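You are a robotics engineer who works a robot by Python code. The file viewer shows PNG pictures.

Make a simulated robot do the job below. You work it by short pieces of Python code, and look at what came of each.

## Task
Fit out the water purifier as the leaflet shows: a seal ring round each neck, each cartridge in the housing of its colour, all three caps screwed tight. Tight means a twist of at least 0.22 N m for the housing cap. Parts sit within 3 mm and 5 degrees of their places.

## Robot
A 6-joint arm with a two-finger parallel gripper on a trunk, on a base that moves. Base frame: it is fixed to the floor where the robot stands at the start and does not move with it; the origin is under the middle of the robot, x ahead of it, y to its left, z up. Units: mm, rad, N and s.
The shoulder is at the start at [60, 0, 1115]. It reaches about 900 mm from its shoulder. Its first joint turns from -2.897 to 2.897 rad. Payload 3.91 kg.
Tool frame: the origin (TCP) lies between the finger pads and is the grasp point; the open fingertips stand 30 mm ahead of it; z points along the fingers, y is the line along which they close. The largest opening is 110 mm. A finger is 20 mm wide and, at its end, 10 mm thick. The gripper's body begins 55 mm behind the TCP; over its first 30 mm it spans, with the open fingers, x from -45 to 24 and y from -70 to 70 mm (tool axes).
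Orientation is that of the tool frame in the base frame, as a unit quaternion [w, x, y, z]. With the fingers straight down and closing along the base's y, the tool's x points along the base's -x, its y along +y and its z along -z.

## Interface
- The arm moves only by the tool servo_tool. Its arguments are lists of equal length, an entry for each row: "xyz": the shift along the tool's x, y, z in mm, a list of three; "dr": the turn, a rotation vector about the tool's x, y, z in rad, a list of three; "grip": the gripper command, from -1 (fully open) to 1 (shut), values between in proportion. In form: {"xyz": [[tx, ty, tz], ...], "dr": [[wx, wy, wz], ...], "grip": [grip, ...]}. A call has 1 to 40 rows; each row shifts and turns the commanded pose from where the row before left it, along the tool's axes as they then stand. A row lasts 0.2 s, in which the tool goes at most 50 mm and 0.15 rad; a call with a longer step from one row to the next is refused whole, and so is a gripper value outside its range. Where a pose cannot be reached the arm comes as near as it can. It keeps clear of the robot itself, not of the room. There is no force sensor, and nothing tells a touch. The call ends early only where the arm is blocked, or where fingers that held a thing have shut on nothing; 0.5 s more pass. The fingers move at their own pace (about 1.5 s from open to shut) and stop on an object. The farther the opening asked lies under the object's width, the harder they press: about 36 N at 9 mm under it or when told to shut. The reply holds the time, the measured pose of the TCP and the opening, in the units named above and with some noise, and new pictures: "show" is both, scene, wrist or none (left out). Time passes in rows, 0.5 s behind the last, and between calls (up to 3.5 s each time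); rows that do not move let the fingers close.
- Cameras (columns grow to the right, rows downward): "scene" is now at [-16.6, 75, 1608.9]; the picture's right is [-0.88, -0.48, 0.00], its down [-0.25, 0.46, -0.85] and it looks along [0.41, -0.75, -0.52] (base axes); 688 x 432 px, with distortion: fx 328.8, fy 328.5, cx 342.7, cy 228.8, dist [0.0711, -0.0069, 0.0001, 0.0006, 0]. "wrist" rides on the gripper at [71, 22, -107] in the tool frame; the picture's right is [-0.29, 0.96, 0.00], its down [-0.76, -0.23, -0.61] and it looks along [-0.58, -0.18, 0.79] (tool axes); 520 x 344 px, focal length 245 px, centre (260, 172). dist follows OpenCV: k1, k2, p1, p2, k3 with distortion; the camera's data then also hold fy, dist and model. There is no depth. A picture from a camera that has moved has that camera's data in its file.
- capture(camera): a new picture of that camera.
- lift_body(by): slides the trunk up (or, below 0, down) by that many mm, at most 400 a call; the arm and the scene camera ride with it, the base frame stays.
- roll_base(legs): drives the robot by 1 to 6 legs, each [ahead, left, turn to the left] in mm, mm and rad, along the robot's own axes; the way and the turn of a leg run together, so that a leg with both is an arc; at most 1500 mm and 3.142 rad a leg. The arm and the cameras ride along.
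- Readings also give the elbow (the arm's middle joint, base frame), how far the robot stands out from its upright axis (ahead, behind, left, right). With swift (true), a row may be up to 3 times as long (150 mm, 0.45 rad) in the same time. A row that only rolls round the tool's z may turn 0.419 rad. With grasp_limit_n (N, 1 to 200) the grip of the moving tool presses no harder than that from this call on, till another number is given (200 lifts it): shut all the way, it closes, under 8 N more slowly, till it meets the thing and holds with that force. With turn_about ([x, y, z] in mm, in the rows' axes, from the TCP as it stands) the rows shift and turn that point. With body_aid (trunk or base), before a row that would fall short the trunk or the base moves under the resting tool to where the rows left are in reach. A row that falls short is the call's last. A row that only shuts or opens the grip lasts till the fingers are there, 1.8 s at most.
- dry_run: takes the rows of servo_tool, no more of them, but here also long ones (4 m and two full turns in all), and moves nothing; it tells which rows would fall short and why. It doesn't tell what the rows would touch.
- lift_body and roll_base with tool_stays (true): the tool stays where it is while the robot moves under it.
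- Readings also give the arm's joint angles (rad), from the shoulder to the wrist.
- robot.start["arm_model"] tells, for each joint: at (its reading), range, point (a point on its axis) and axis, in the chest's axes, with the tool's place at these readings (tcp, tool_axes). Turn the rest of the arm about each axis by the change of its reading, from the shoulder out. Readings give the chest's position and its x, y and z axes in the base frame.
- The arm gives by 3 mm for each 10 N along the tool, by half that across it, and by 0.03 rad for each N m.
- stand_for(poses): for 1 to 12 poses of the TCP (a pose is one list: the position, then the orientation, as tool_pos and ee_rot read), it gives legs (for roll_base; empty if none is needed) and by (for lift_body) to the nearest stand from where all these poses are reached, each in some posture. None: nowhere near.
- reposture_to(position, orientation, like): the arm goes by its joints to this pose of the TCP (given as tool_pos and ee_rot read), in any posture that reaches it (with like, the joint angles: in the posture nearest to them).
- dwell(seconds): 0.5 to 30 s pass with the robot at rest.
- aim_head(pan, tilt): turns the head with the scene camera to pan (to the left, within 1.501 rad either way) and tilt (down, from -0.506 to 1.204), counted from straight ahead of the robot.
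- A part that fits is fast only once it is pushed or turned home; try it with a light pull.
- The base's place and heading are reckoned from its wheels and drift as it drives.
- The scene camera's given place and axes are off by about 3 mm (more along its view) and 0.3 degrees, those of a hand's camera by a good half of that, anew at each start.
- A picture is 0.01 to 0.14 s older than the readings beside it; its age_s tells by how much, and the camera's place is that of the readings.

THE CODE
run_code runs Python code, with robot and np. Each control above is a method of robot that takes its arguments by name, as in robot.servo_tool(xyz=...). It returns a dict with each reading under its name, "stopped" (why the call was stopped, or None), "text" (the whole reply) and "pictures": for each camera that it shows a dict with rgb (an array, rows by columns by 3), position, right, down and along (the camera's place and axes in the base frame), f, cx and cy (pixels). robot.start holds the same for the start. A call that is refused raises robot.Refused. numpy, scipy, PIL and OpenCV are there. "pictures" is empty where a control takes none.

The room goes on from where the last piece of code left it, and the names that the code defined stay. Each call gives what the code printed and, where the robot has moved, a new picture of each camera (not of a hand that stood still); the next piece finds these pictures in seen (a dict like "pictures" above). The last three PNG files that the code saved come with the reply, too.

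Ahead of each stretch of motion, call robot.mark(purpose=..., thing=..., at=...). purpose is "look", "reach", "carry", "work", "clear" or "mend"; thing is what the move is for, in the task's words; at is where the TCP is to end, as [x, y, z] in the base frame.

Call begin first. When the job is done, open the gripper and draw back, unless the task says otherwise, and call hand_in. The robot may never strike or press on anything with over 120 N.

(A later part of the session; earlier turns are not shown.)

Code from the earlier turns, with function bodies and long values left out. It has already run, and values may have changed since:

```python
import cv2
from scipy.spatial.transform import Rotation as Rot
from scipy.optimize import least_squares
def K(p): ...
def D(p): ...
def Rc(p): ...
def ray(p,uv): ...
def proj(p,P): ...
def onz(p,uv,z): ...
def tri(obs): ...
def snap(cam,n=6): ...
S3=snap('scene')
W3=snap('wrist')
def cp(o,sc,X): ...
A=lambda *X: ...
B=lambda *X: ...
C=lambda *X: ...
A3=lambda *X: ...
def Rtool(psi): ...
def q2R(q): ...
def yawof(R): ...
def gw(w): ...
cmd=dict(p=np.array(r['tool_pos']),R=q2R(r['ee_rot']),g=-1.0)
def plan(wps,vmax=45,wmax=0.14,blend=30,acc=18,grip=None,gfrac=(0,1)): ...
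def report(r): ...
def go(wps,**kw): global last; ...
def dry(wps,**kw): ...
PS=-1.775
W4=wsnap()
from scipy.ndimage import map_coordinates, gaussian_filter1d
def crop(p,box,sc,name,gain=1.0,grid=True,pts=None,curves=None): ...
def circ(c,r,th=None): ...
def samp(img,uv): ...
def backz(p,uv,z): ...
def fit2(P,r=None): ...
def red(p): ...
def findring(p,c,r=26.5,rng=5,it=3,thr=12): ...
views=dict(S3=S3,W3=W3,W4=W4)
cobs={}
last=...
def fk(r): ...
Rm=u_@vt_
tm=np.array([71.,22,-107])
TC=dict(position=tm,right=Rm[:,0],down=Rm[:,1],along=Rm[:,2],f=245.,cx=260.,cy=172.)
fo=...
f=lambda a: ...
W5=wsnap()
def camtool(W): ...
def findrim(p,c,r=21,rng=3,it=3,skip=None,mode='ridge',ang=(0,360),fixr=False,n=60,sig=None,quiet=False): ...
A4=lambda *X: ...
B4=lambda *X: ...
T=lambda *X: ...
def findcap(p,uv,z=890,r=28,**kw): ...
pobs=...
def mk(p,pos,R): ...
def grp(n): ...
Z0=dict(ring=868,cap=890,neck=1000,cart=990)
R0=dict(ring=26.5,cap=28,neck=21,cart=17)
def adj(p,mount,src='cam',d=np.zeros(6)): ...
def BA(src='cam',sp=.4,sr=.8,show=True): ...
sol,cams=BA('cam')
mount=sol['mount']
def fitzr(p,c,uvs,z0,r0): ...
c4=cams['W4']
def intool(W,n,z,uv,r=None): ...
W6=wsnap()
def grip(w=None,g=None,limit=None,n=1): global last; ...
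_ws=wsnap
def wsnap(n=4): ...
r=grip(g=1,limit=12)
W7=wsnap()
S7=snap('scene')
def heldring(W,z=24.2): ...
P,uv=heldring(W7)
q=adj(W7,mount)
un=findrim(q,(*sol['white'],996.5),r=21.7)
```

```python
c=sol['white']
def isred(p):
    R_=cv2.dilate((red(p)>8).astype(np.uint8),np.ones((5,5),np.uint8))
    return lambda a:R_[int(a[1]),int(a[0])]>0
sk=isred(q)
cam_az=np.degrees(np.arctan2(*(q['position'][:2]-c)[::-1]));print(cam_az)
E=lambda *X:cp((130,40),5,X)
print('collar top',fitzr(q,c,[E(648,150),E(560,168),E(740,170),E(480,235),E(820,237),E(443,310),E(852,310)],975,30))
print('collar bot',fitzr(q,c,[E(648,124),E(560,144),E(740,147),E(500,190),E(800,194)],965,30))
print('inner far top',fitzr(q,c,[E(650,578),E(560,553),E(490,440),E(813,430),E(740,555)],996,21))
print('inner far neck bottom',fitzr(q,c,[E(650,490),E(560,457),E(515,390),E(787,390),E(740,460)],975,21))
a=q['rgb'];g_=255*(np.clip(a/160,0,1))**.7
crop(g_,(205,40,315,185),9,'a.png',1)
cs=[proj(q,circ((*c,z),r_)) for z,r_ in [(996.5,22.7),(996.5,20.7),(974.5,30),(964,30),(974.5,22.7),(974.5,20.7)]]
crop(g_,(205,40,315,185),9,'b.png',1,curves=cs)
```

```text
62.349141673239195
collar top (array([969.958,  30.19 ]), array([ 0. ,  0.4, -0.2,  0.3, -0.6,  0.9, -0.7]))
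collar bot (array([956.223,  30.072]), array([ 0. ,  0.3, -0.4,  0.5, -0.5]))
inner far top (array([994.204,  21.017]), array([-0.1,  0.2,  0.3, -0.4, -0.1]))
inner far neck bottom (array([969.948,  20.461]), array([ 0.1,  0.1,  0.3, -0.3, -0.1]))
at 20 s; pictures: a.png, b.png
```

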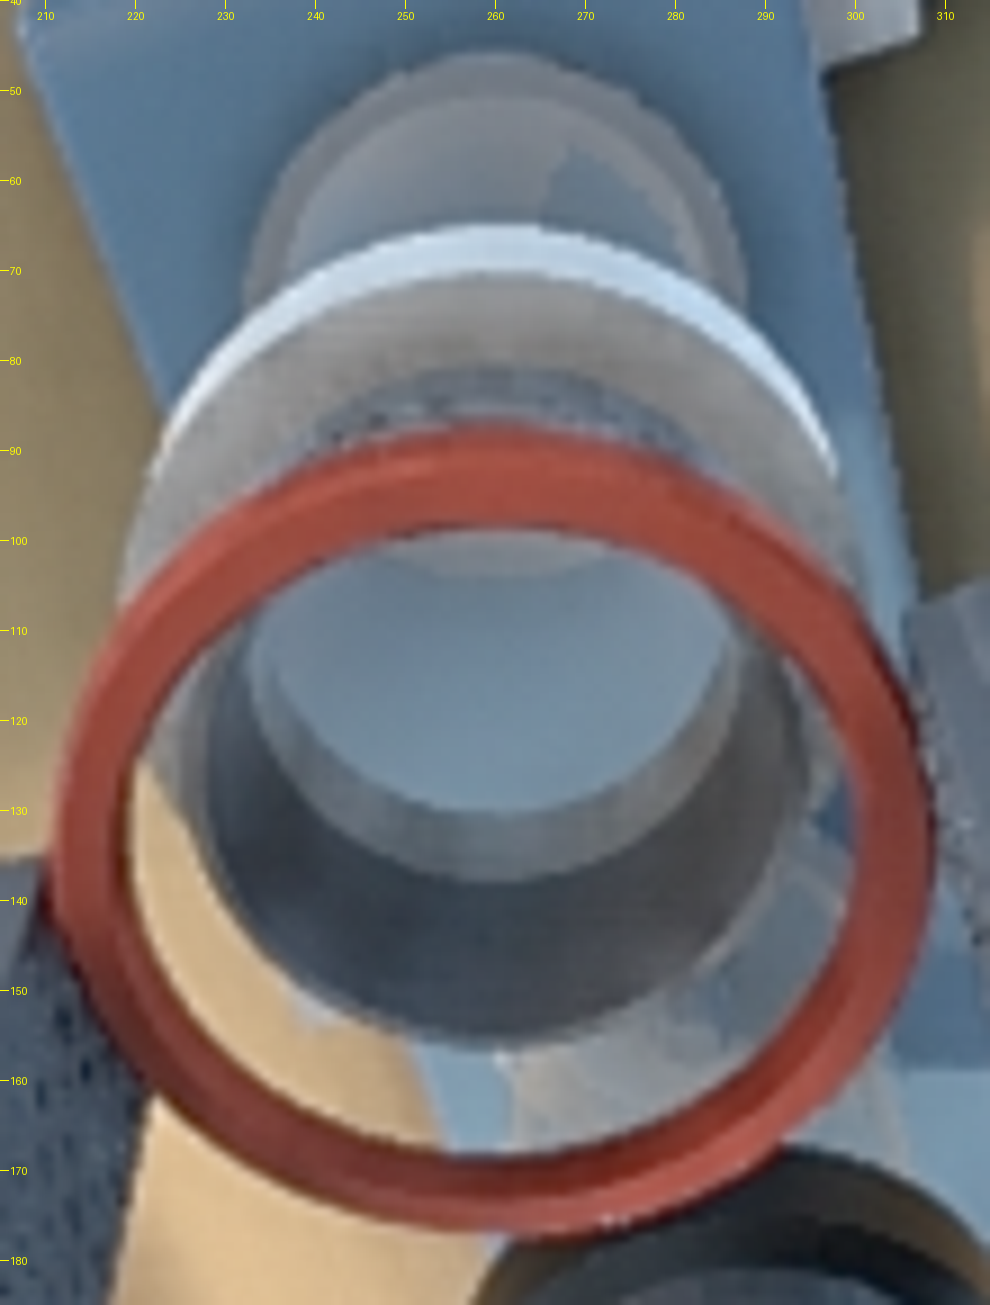

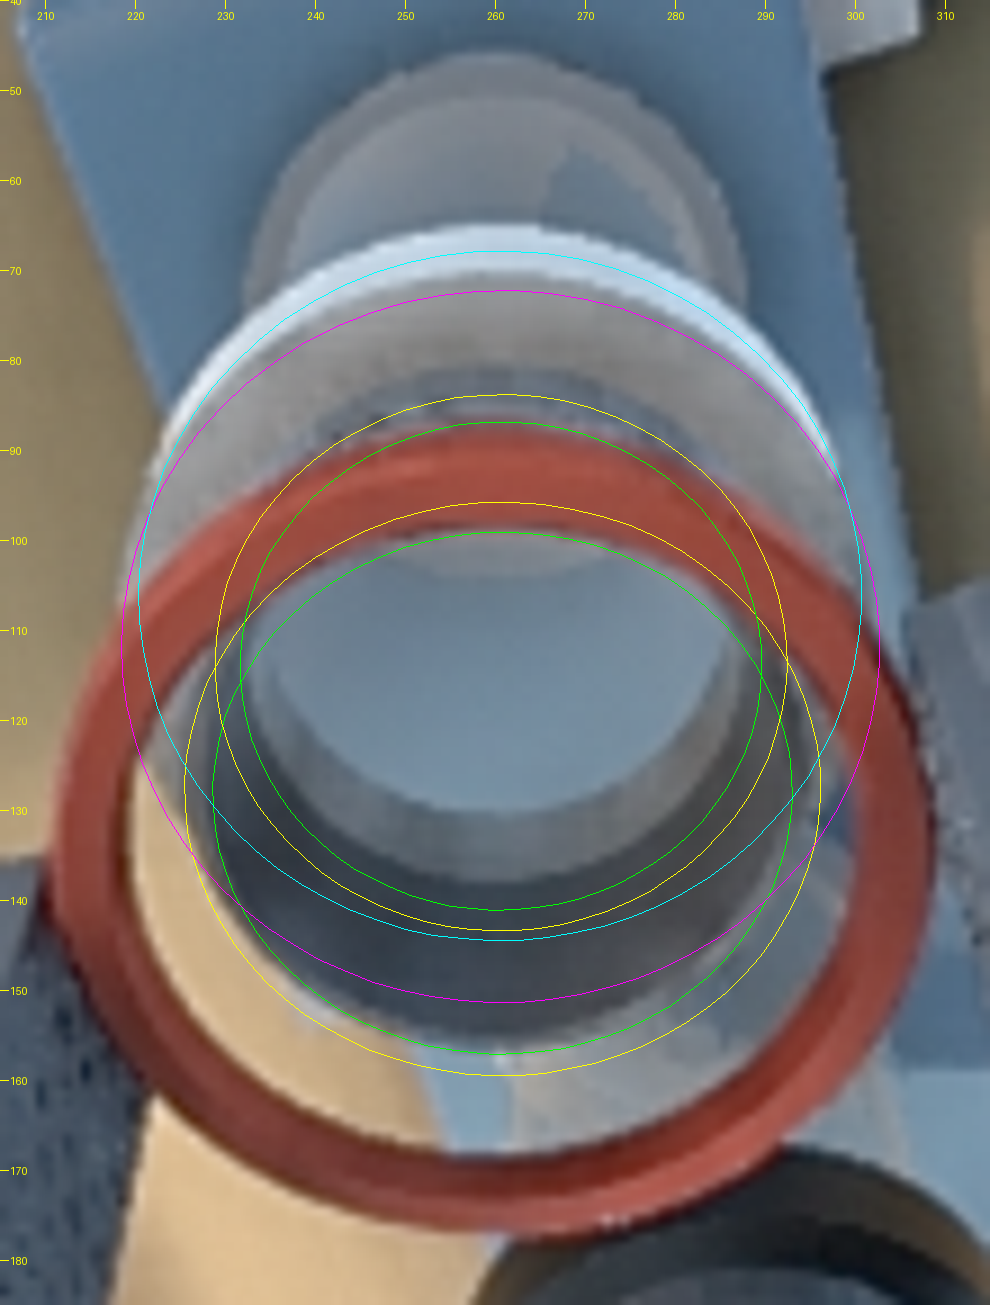

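```python
F=lambda *X:cp((205,40),9,X)
h7=dict(a=[(495,1043),(207,780),(300,972),(660,995)],b=[(183,780),(808,775),(240,935)],c=[(495,366),(380,385),(620,390)],d=[(495,882),(248,660),(741,660),(330,820),(660,822)],e=[(495,270),(118,600),(862,585),(135,752),(185,828),(300,322),(690,322)],f=[(495,223),(300,282),(690,284)],g=[(495,810),(350,765),(640,765)],h=[(495,52),(243,300),(747,300)])
h7={k:np.array([F(*x) for x in v]) for k,v in h7.items()}
h4=dict(a=[(606,880),(973,755),(865,660),(725,970)],b=[(988,752),(875,643),(587,880),(722,986)],c=[(503,800),(560,680),(660,600),(770,574),(850,590)],d=[(853,700),(790,815),(640,889),(720,868)],g=[(803,680),(760,770),(680,835),(630,848)],e=[(457,800),(750,525),(580,948)],f=[(422,770),(500,608),(600,530),(730,495),(830,515)],h=[(265,590),(480,375),(350,707)])
h4={k:np.array([A4(*x) for x in v]) for k,v in h4.items()}
def geo(g):
    dc,db,d0,ri,ro,rc,rb=g
    return dict(a=(0,ri),b=(0,ro),c=(-dc,ro),d=(-dc,ri),e=(-dc,rc),f=(-db,rc),g=(-db,ri),h=(-d0,rb))
def hres(p,c,G,h): return np.concatenate([np.hypot(*(backz(p,h[k],c[2]+G[k][0])[:,:2]-c[:2]).T)-G[k][1] for k in h if len(h[k])])
def edgepts(p,c,r,angs,skip=None,rng=1.2):
    a3=p['rgb'].astype(float);H,W=a3.shape[:2];th=np.radians(angs);out=[]
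    for a,b in zip(proj(p,circ(c,r,th)),proj(p,circ(c,r,th+.01))):
        t=(b-a)/np.linalg.norm(b-a);nn=np.array([t[1],-t[0]])
        if min(a)<3 or a[0]>W-3 or a[1]>H-3 or (skip and skip(a)):continue
        ds=np.arange(-7,7.01,.1);uv=a+ds[:,None]*nn
        v=np.sqrt(sum(gaussian_filter1d(sum(samp(a3[...,i],uv+k*t) for k in(-1,0,1))/3,5,order=1)**2 for i in range(3)))*10
        m=np.where(np.abs(ds)<=rng)[0];i=m[v[m].argmax()]
        if i in(m[0],m[-1]) or v[i]<6:continue
        out.append(uv[i])
    return np.array(out).reshape(-1,2)
def jf(h4,h7,x0):
    f=lambda x:np.r_[hres(c4,np.r_[x[7:9],996.5],geo(x[:7]),h4),hres(q,x[9:12],geo(x[:7]),h7),(x[11]-996.5)*.3]
    o=least_squares(f,x0,loss='soft_l1',f_scale=.3);print(o.x.round(2),o.fun.std());return o.x
x=jf(h4,h7,[25,36,120,20.7,22.7,30,25,*sol['black'],*sol['white'],996.5])
def hedges(p,c,G,rg,skip=None,rng=1.2):
    az=np.degrees(np.arctan2(*(p['position'][:2]-c[:2])[::-1]))
    return {k:edgepts(p,c+[0,0,G[k][0]],G[k][1],az+np.arange(*rg[k],6),skip,rng) for k in rg}
RG4=dict(a=(0,360),b=(0,360),c=(-75,75),d=(120,240),g=(140,220),e=(-110,110),f=(-75,75),h=(-90,90))
RG7=dict(a=(75,285),b=(80,280),c=(-60,60),d=(90,270),g=(110,250),e=(-120,120),f=(-60,60),h=(-90,90))
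for i in range(2):
    G=geo(x[:7]);e4=hedges(c4,np.r_[x[7:9],996.5],G,RG4);e7=hedges(q,x[9:12],G,RG7,sk)
    x=jf(e4,e7,x)
G=geo(x[:7]);print('ring',P)
crop(g_,(205,40,315,185),9,'b.png',1,pts=np.vstack(list(e7.values())));crop(W4,(350,45,470,150),9,'a.png',1.6,pts=np.vstack(list(e4.values())))
```

```text
[  23.06   34.35  108.9    20.37   22.78   29.67   28.14  678.76 -518.92  697.43 -429.54  995.89] 0.46333592134886376
[  23.38   34.88  107.62   20.7    22.71   29.6    28.09  678.75 -519.14  697.54 -429.84  994.8 ] 0.2644959631094344
[  23.42   34.92  107.78   20.71   22.72   29.57   28.06  678.76 -519.16  697.57 -429.87  994.75] 0.2568584352674603
ring [ 697.821 -428.566 1010.169]
at 20 s; pictures: b.png, a.png
```

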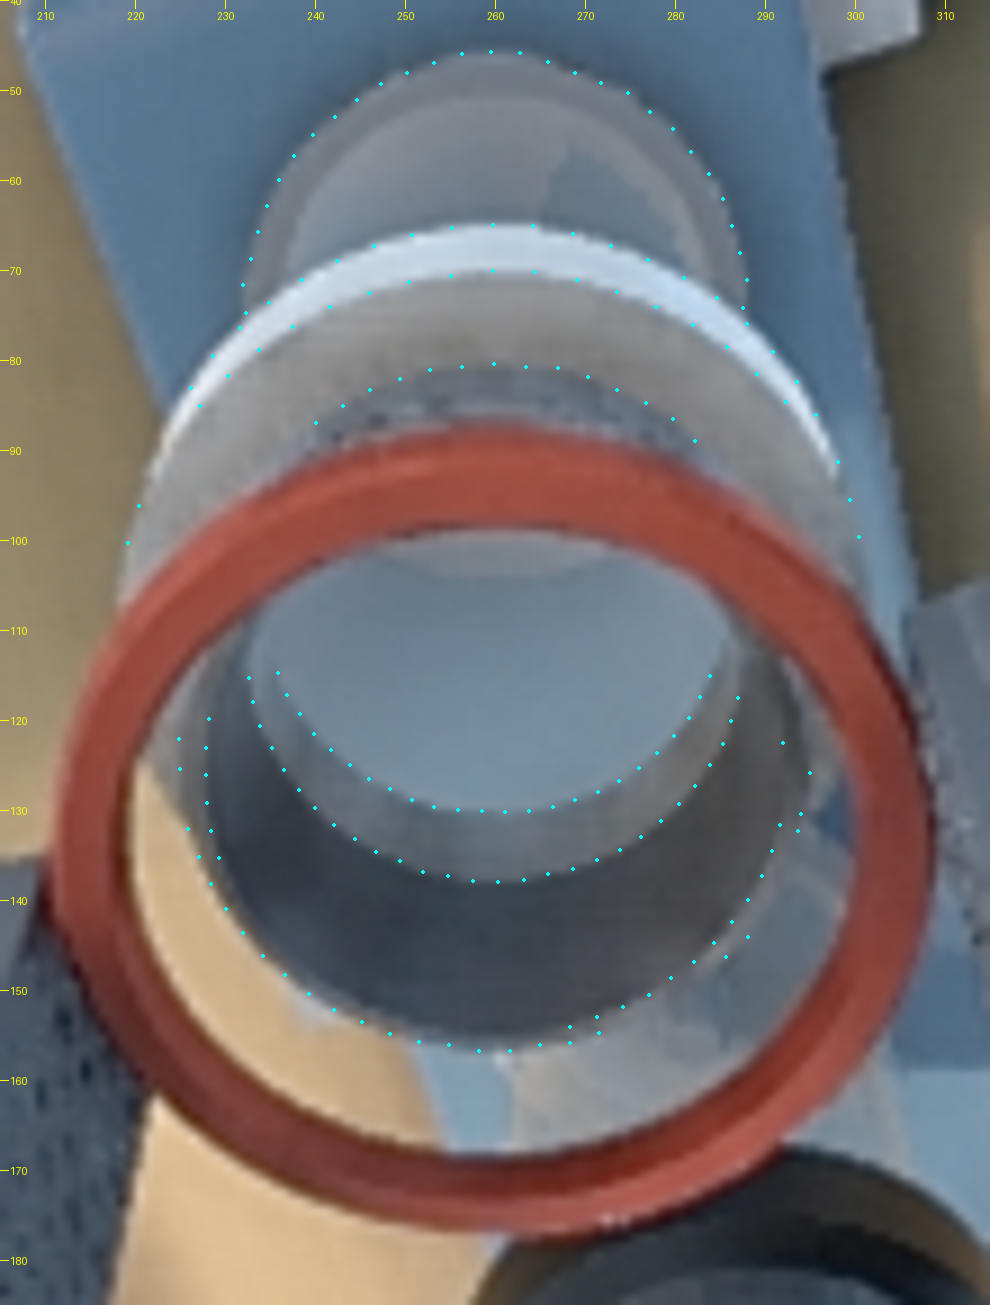

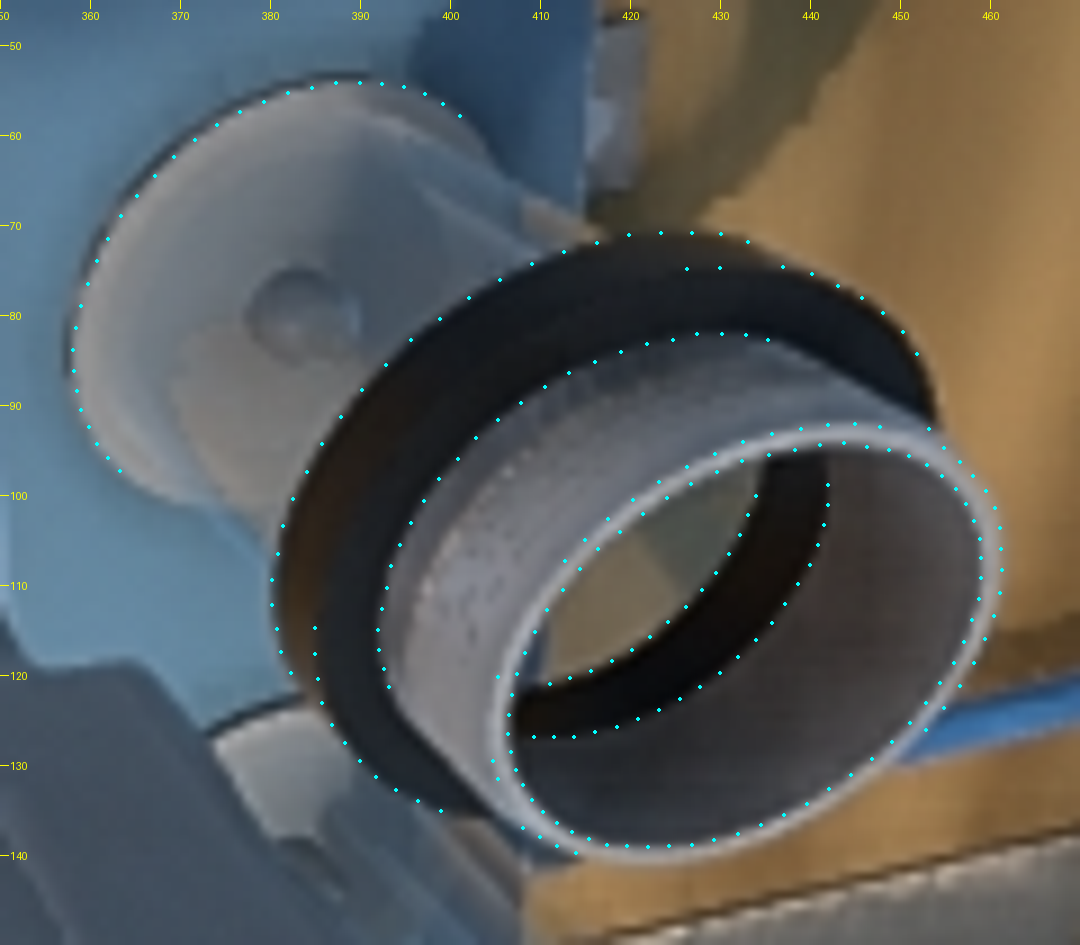

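```python
def findhousing(q,c,rg=RG7,skip=None,quiet=False):
    c=np.array(c,float)
    # coarse search on edge energy
    a3=q['rgb'].astype(float);from scipy.ndimage import gaussian_gradient_magnitude as ggm
    gm=np.sqrt(np.sqrt(sum(ggm(a3[...,i],.8)**2 for i in range(3))))
    az=np.degrees(np.arctan2(*(q['position'][:2]-c[:2])[::-1]))
    M=np.vstack([circ([0,0,G[k][0]],G[k][1],np.radians(az+np.arange(*rg[k],6))) for k in rg])
    uv=proj(q,M+c);H,W=gm.shape
    ok=np.array([3<a[0]<W-3 and 3<a[1]<H-3 and not(skip and skip(a)) for a in uv]);M=M[ok]
    best=max(((samp(gm,proj(q,M+c+[dx,dy,0])).mean(),dx,dy) for dx in np.arange(-3.5,3.6,.5) for dy in np.arange(-3.5,3.6,.5)))
    c0=c.copy();c=c+[best[1],best[2],0]
    for i in range(3):
        e=hedges(q,c,G,rg,skip)
        o=least_squares(lambda x:np.r_[hres(q,x,G,e),(x[2]-c0[2])*.4],c,loss='soft_l1',f_scale=.3);c=o.x
    if not quiet:print('housing',c.round(2),'n',len(o.fun),'rms',o.fun.std().round(2),'in tool',(q['TR'].T@(c-q['TP'])).round(2))
    return c,np.vstack(list(e.values()))
def rel(dx,dy,dz,dpsi=0,**kw): return go([(*(cmd['p']+[dx,dy,dz]),cmd['psi']+dpsi)],**kw)
log=[]
def ringcheck(c):
    W=wsnap();P,uv=heldring(W);q=adj(W,mount);h,un=findhousing(q,c,skip=isred(q));print('neck-ring',(h-P).round(2),'fk',W['fk'][0])
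    log.append((W,h))
    crop(255*(np.clip(q['rgb']/180,0,1))**.7,(170,40,360,210),6,'a.png',1,pts=np.vstack([uv,un]));return P,h,q
log.append((W7,x[9:12].copy()))
rel(-.3,-1.4,-10)
P,h,q=ringcheck(x[9:12])
```

```text
t 20.6 stop None pos [697.9, -432.5, 1023.9] err [-0.3  0.9 -0.1] roterr [-0.003  0.003  0.002] w 57.2 q [-0.754, 0.841, 0.0, 1.101, 0.0, 1.201, 1.751] chest [101.9, -379.0, 1115.4]
ring [ 698.15  -431.806   26.512] n 57 rms 0.19
held world [ 698.15 -431.8  1001.21] r 26.5 in tool [ 1.13 -0.41 24.28] TP [ 698.42 -432.97 1025.48] TP-cmd [0.22 0.43 1.48]
housing [ 697.74 -430.51  996.1 ] n 186 rms 0.27 in tool [ 2.32 -1.05 29.39]
neck-ring [-0.41  1.28 -5.11] fk [ 696.872 -433.4   1025.437]
at 21 s; pictures: scene, wrist, a.png
```

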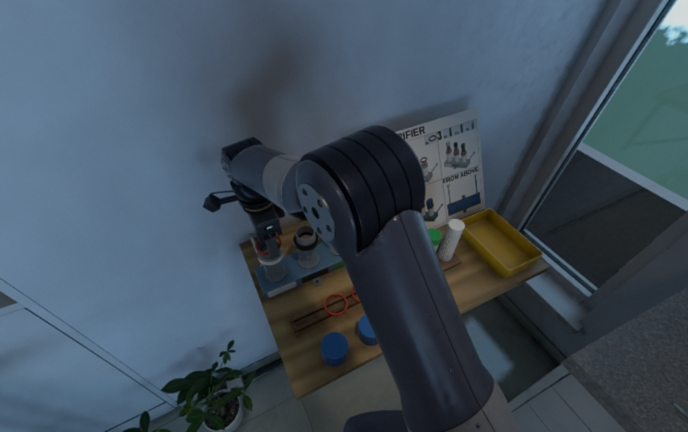

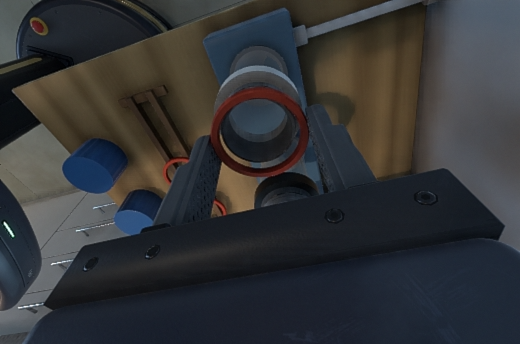

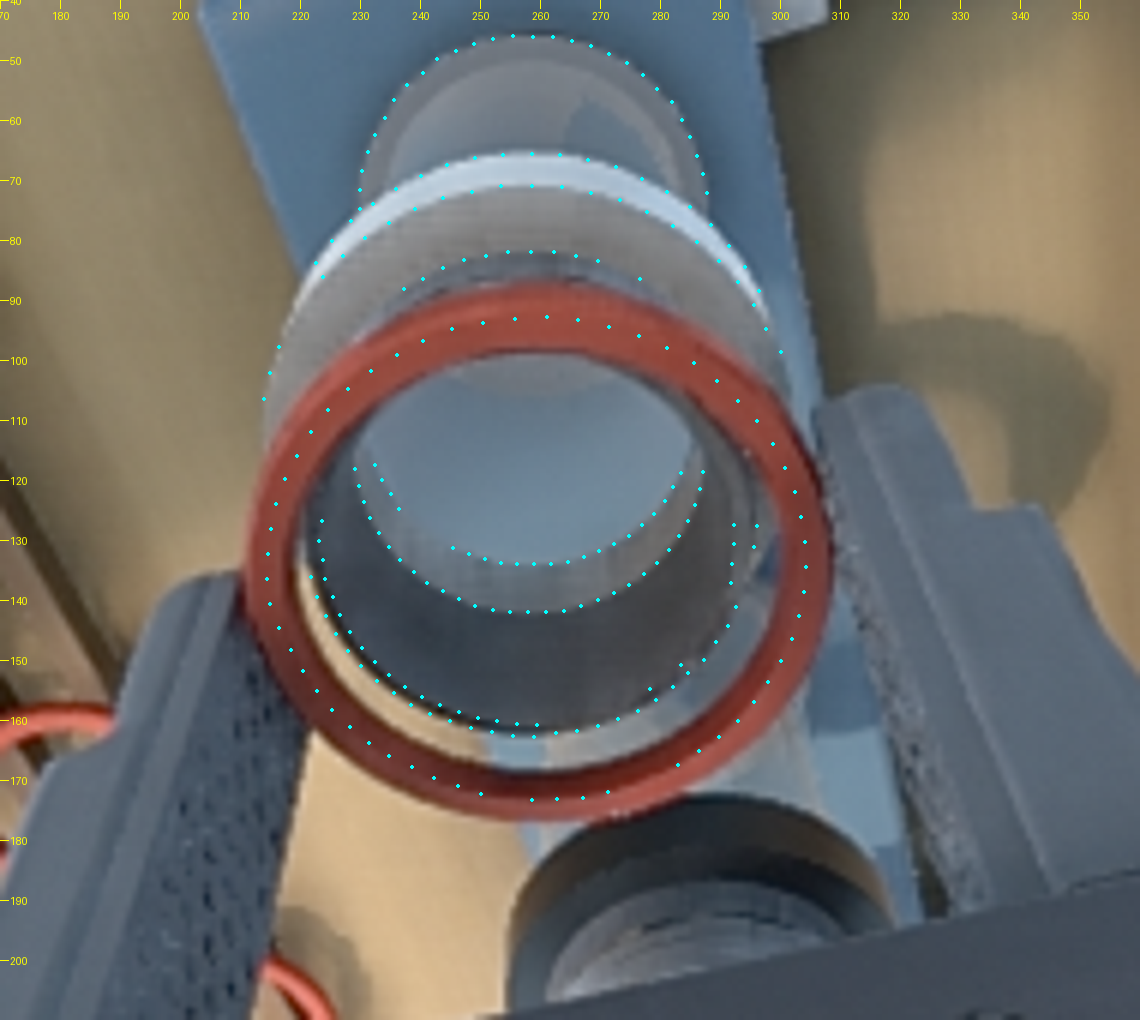

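```python
rel(-.4,1.1,-2)
P,h,q=ringcheck(h)
d=h-P
if np.hypot(*d[:2])<.8:
    dz=(h[2]-23.4+1.3+29.3)-q['TP'][2];print(dz)
    rel(d[0]*.7,d[1]*.7,dz,vmax=8,acc=5)
    P,h,q=ringcheck(h)
    crop(snap('scene'),(220,200,340,300),9,'b.png',1.7)
```

```text
t 21.1 stop None pos [698.8, -432.0, 1021.3] err [ 1.   0.3 -0.7] roterr [-0.003  0.003  0.002] w 57.2 q [-0.756, 0.843, 0.0, 1.108, 0.0, 1.192, 1.752] chest [101.9, -379.0, 1115.4]
ring [ 696.077 -430.514   26.521] n 59 rms 0.19
held world [ 696.1  -430.47  999.06] r 26.5 in tool [ 1.14 -0.42 24.14] TP [ 696.34 -431.67 1023.2 ] TP-cmd [-1.46  0.63  1.2 ]
housing [ 696.83 -429.89  997.15] n 175 rms 0.27 in tool [ 1.86  0.17 26.05]
neck-ring [ 0.72  0.58 -1.91] fk [ 696.062 -432.279 1022.22 ]
at 21 s; pictures: scene, wrist, a.png
```

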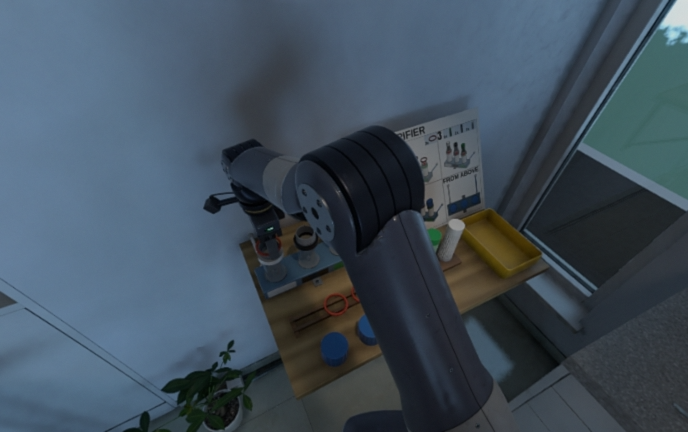

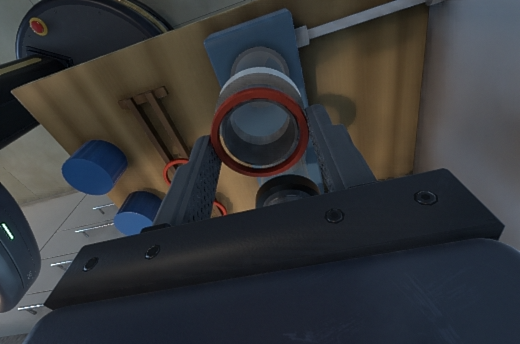

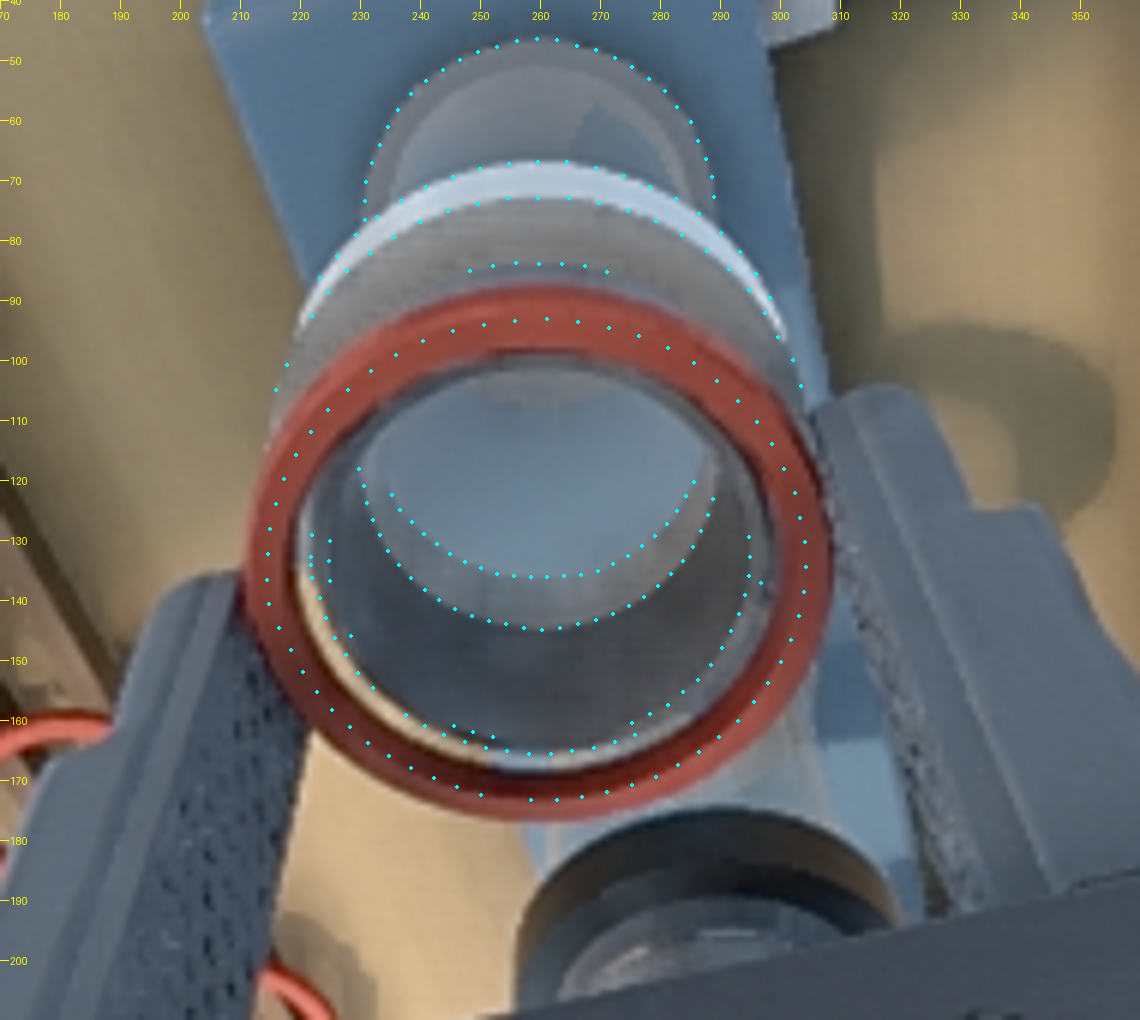

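```python
rel(.5,.4,-19,vmax=8,acc=5)
P,h,q=ringcheck(h)
crop(snap('scene'),(220,200,340,300),9,'b.png',1.7)
```

```text
t 22.1 stop None pos [697.4, -431.8, 1004.7] err [-0.9  0.1  1.7] roterr [-0.003  0.     0.002] w 57.2 q [-0.756, 0.867, 0.0, 1.119, 0.0, 1.155, 1.754] chest [101.7, -379.0, 1115.5]
ring [ 697.283 -430.852   26.948] n 27 rms 0.19
held world [ 697.68 -430.18  981.97] r 26.5 in tool [ 1.57 -0.32 23.46] TP [ 697.7  -431.75 1005.44] TP-cmd [-0.6   0.15  2.44]
housing [ 697.15 -430.93  995.54] n 170 rms 0.29 in tool [ 0.71 -0.7   9.9 ]
neck-ring [-0.53 -0.75 13.56] fk [ 697.036 -432.306 1005.894]
at 22 s; pictures: scene, wrist, a.png, b.png
```

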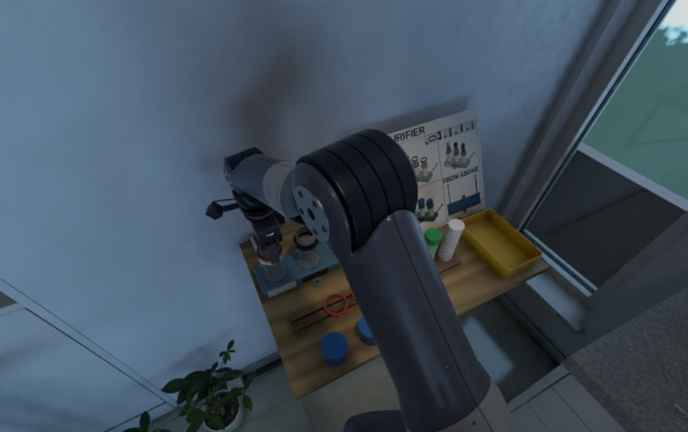

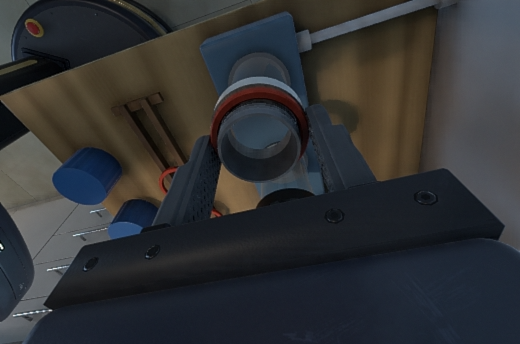

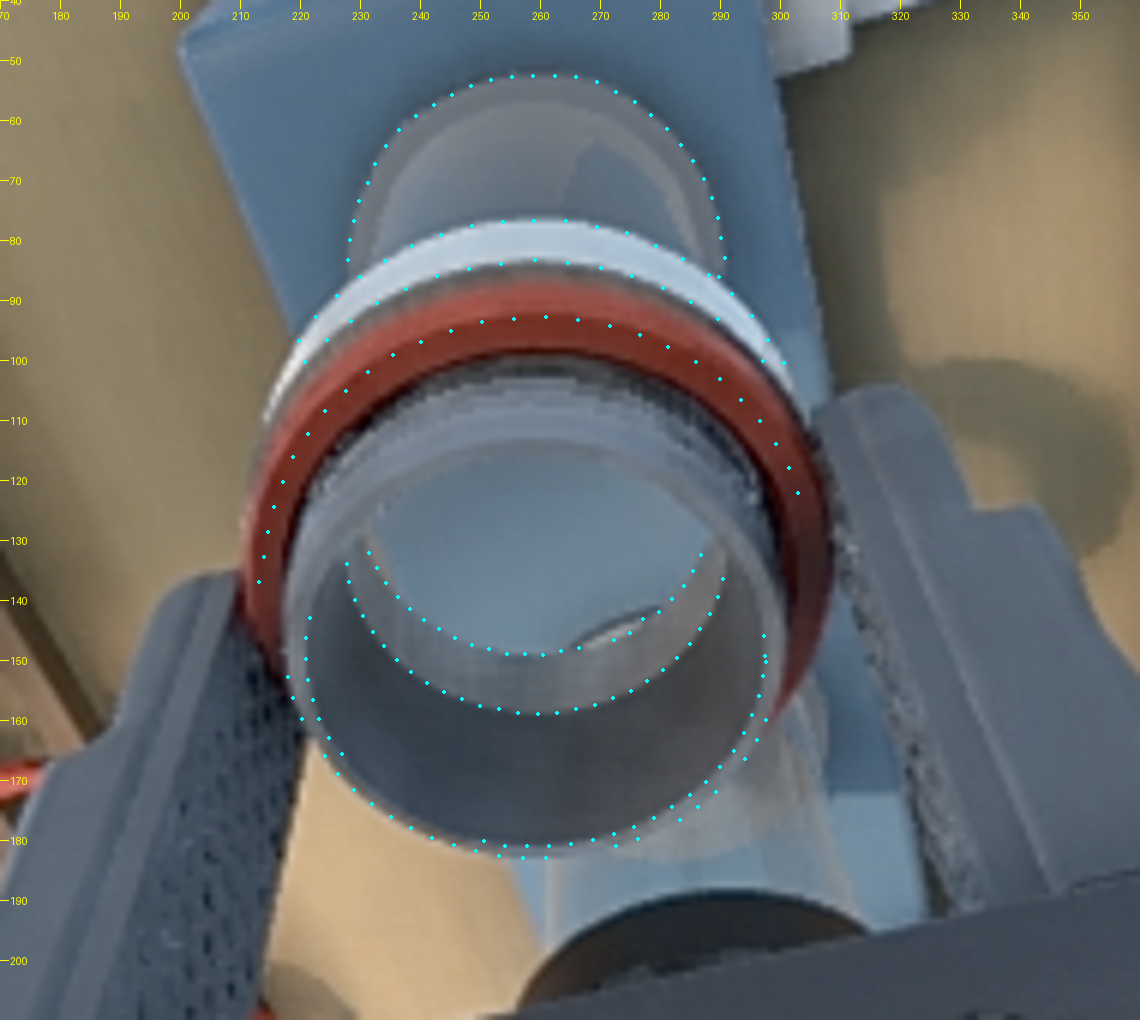

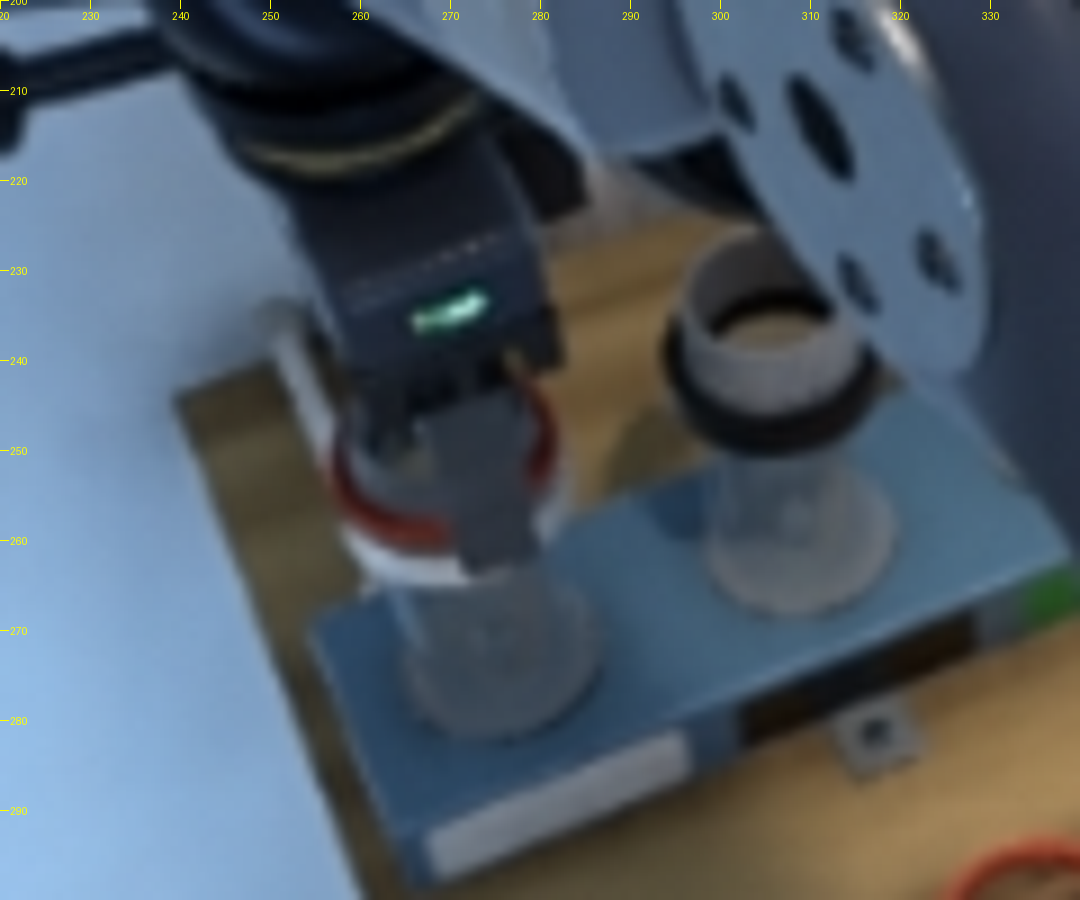

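```python
rel(-.2,-.2,-3.5,vmax=8,acc=8)
P,h,q=ringcheck(h)
robot.mark(purpose="clear",thing="first seal ring",at=[698,-432,1045])
grip(w=72)
W=wsnap();q=adj(W,mount);h,un=findhousing(q,h,skip=isred(q),rg={k:RG7[k] for k in 'abdgfh'})
uv=findring(q,h+[0,0,-21],rng=4.5)
crop(255*(np.clip(q['rgb']/180,0,1))**.7,(170,40,360,210),6,'b.png',1,curves=[proj(q,circ(h+[0,0,-23.4],29)),proj(q,circ(h+[0,0,-18.4],24))])
crop(snap('scene'),(220,200,340,300),9,'c.png',1.7)
```

```text
t 22.5 stop None pos [697.4, -431.8, 1004.7] err [-0.7  0.3  5.2] roterr [-0.002 -0.001  0.002] w 57.2 q [-0.756, 0.867, 0.0, 1.119, 0.0, 1.154, 1.754] chest [100.6, -379.5, 1115.4]
ring [ 697.345 -430.724   26.855] n 28 rms 0.18
held world [ 697.67 -430.22  981.7 ] r 26.5 in tool [ 1.51 -0.34 23.68] TP [ 697.7  -431.74 1005.39] TP-cmd [-0.4   0.36  5.89]
housing [ 697.2  -430.87  995.57] n 169 rms 0.28 in tool [ 0.76 -0.67  9.82]
neck-ring [-0.47 -0.65 13.86] fk [ 696.149 -432.848 1006.039]
t 23.3 stop None pos [698.3, -433.0, 1000.0] err [ 0.2 -0.9  0.5] roterr [-0.003  0.     0.002] w 72.2 q [-0.756, 0.871, 0.0, 1.127, 0.0, 1.143, 1.754] chest [103.2, -379.0, 1114.6]
housing [ 697.26 -431.69  995.59] n 164 rms 0.27 in tool [0.8  0.   4.61]
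ring [ 697.043 -433.414   27.586] n 31 rms 0.19
at 23 s; pictures: scene, wrist, a.png, b.png, c.png
```

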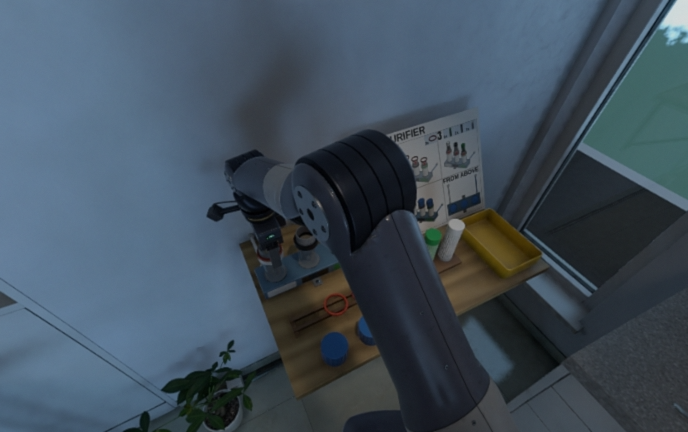

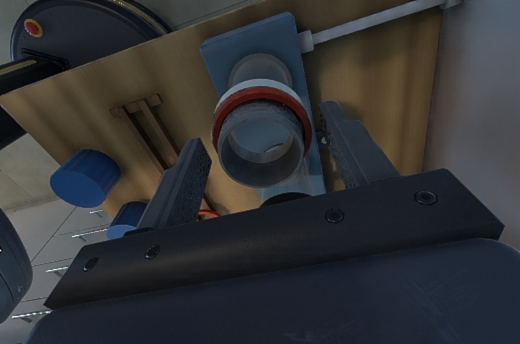

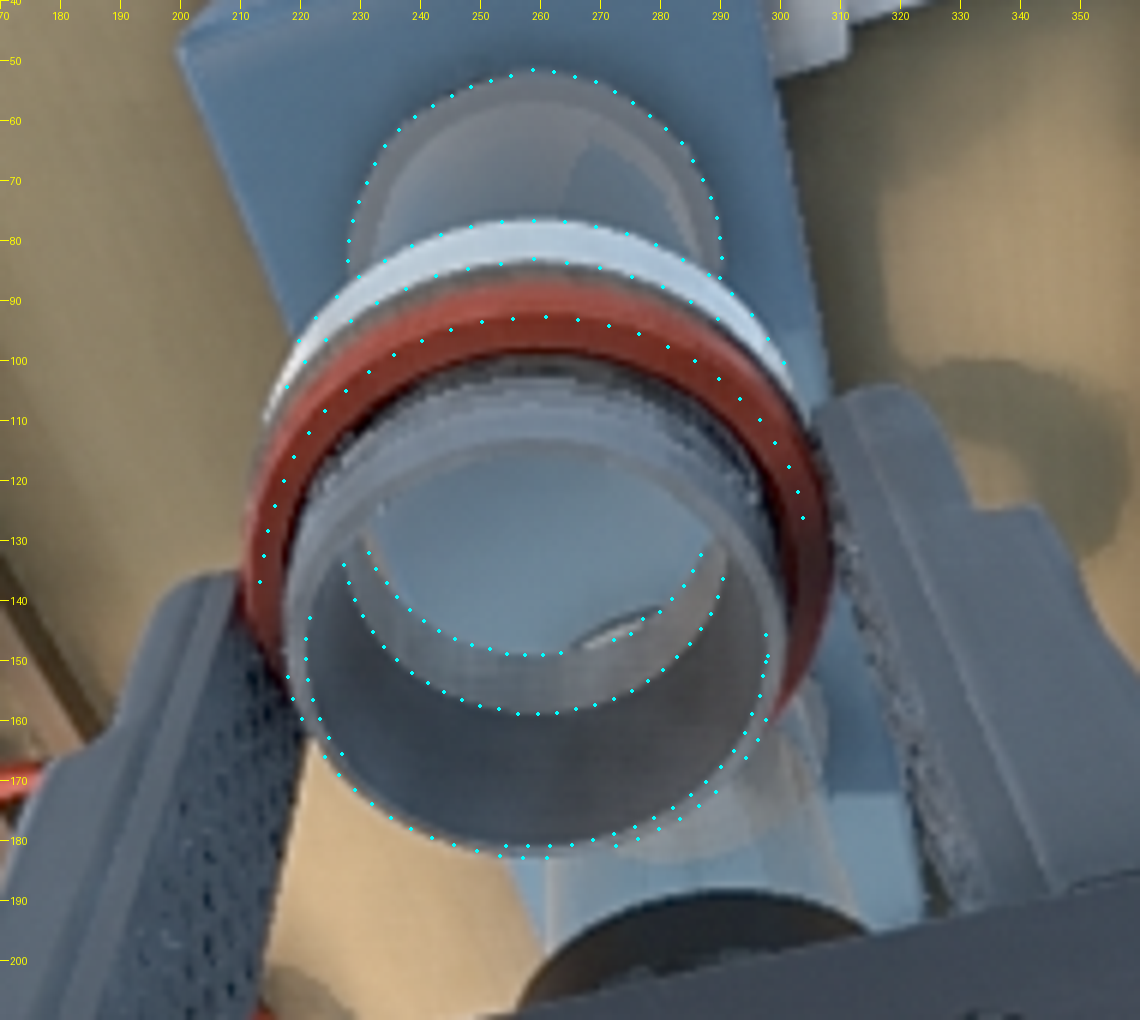

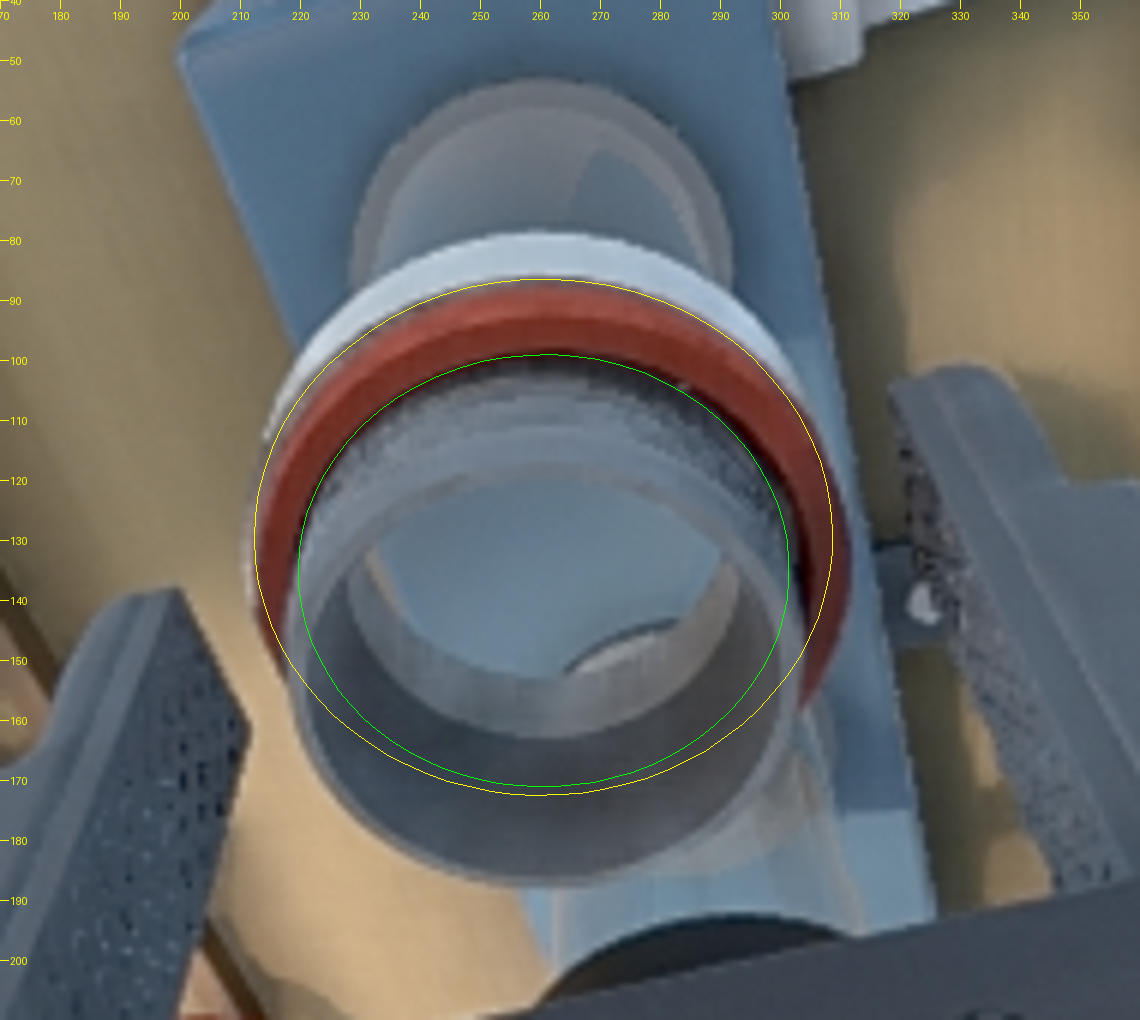

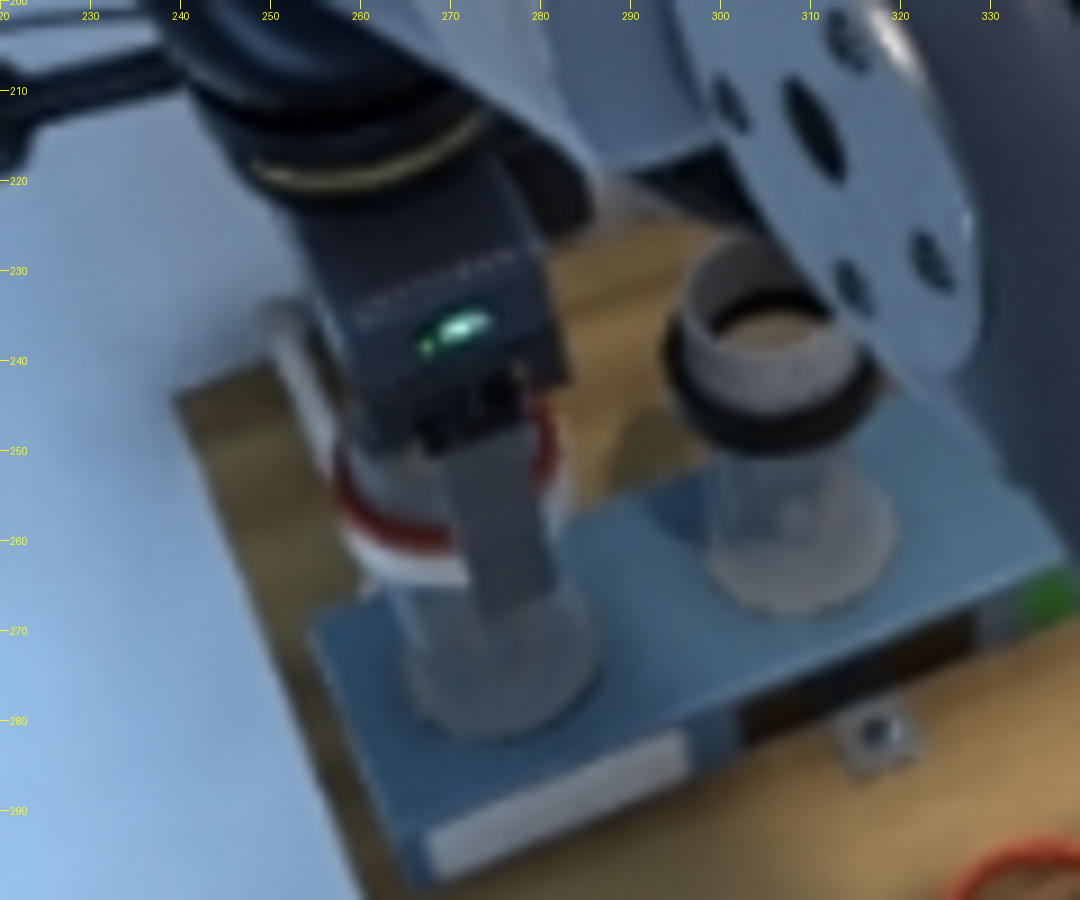

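```python
Wr1=W;hr1=h.copy()
q7=adj(W7,mount)
def rgeo(ri,hh,ro=28.8): return dict(ob=(-hh/2,ro),ot=(hh/2,ro),it=(hh/2,ri),ib=(-hh/2,ri))
RR=dict(ob=(-70,70),ot=(0,360),it=(0,360),ib=(115,245))
x=np.r_[q7['TP']+q7['TR']@[0.1,-.7,26.1],25,7.5]
for i in range(4):
    e=hedges(q7,x[:3],rgeo(*x[3:]),RR,rng=1.5)
    o=least_squares(lambda x:hres(q7,x[:3],rgeo(*x[3:]),e),x,loss='soft_l1',f_scale=.3);x=o.x
print(x,o.fun.std(),len(o.fun),q7['TR'].T@(x[:3]-q7['TP']));GR=rgeo(*x[3:])
crop(255*(np.clip(q7['rgb']/180,0,1))**.7,(190,70,330,190),7,'a.png',1,pts=np.vstack(list(e.values())))
def ringfit(q,c,rg=RR,skip=None):
    c=np.array(c,float)
    for i in range(4):
        e=hedges(q,c,GR,rg,skip,rng=1.6)
        o=least_squares(lambda x:hres(q,x,GR,e),c,loss='soft_l1',f_scale=.3);c=o.x
    print('ringfit',c.round(2),len(o.fun),o.fun.std().round(2),'tool',(q['TR'].T@(c-q['TP'])).round(2));return c,np.vstack(list(e.values()))
RRs=dict(ob=(-70,70),ot=(-115,115),it=(-80,80))
c,uv=ringfit(q,h+[0,0,-19.6],RRs);print(c-h)
crop(255*(np.clip(q['rgb']/180,0,1))**.7,(190,70,330,190),7,'b.png',1,pts=uv)
```

```text
[ 697.504 -429.558 1008.369   25.003    5.829] 0.31411995109195445 134 [ 0.074 -0.498 26.242]
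ringfit [ 698.17 -431.89  976.06] 66 0.36 tool [ 0.85  1.   24.14]
[  0.909  -0.2   -19.532]
at 23 s; pictures: a.png, b.png
```

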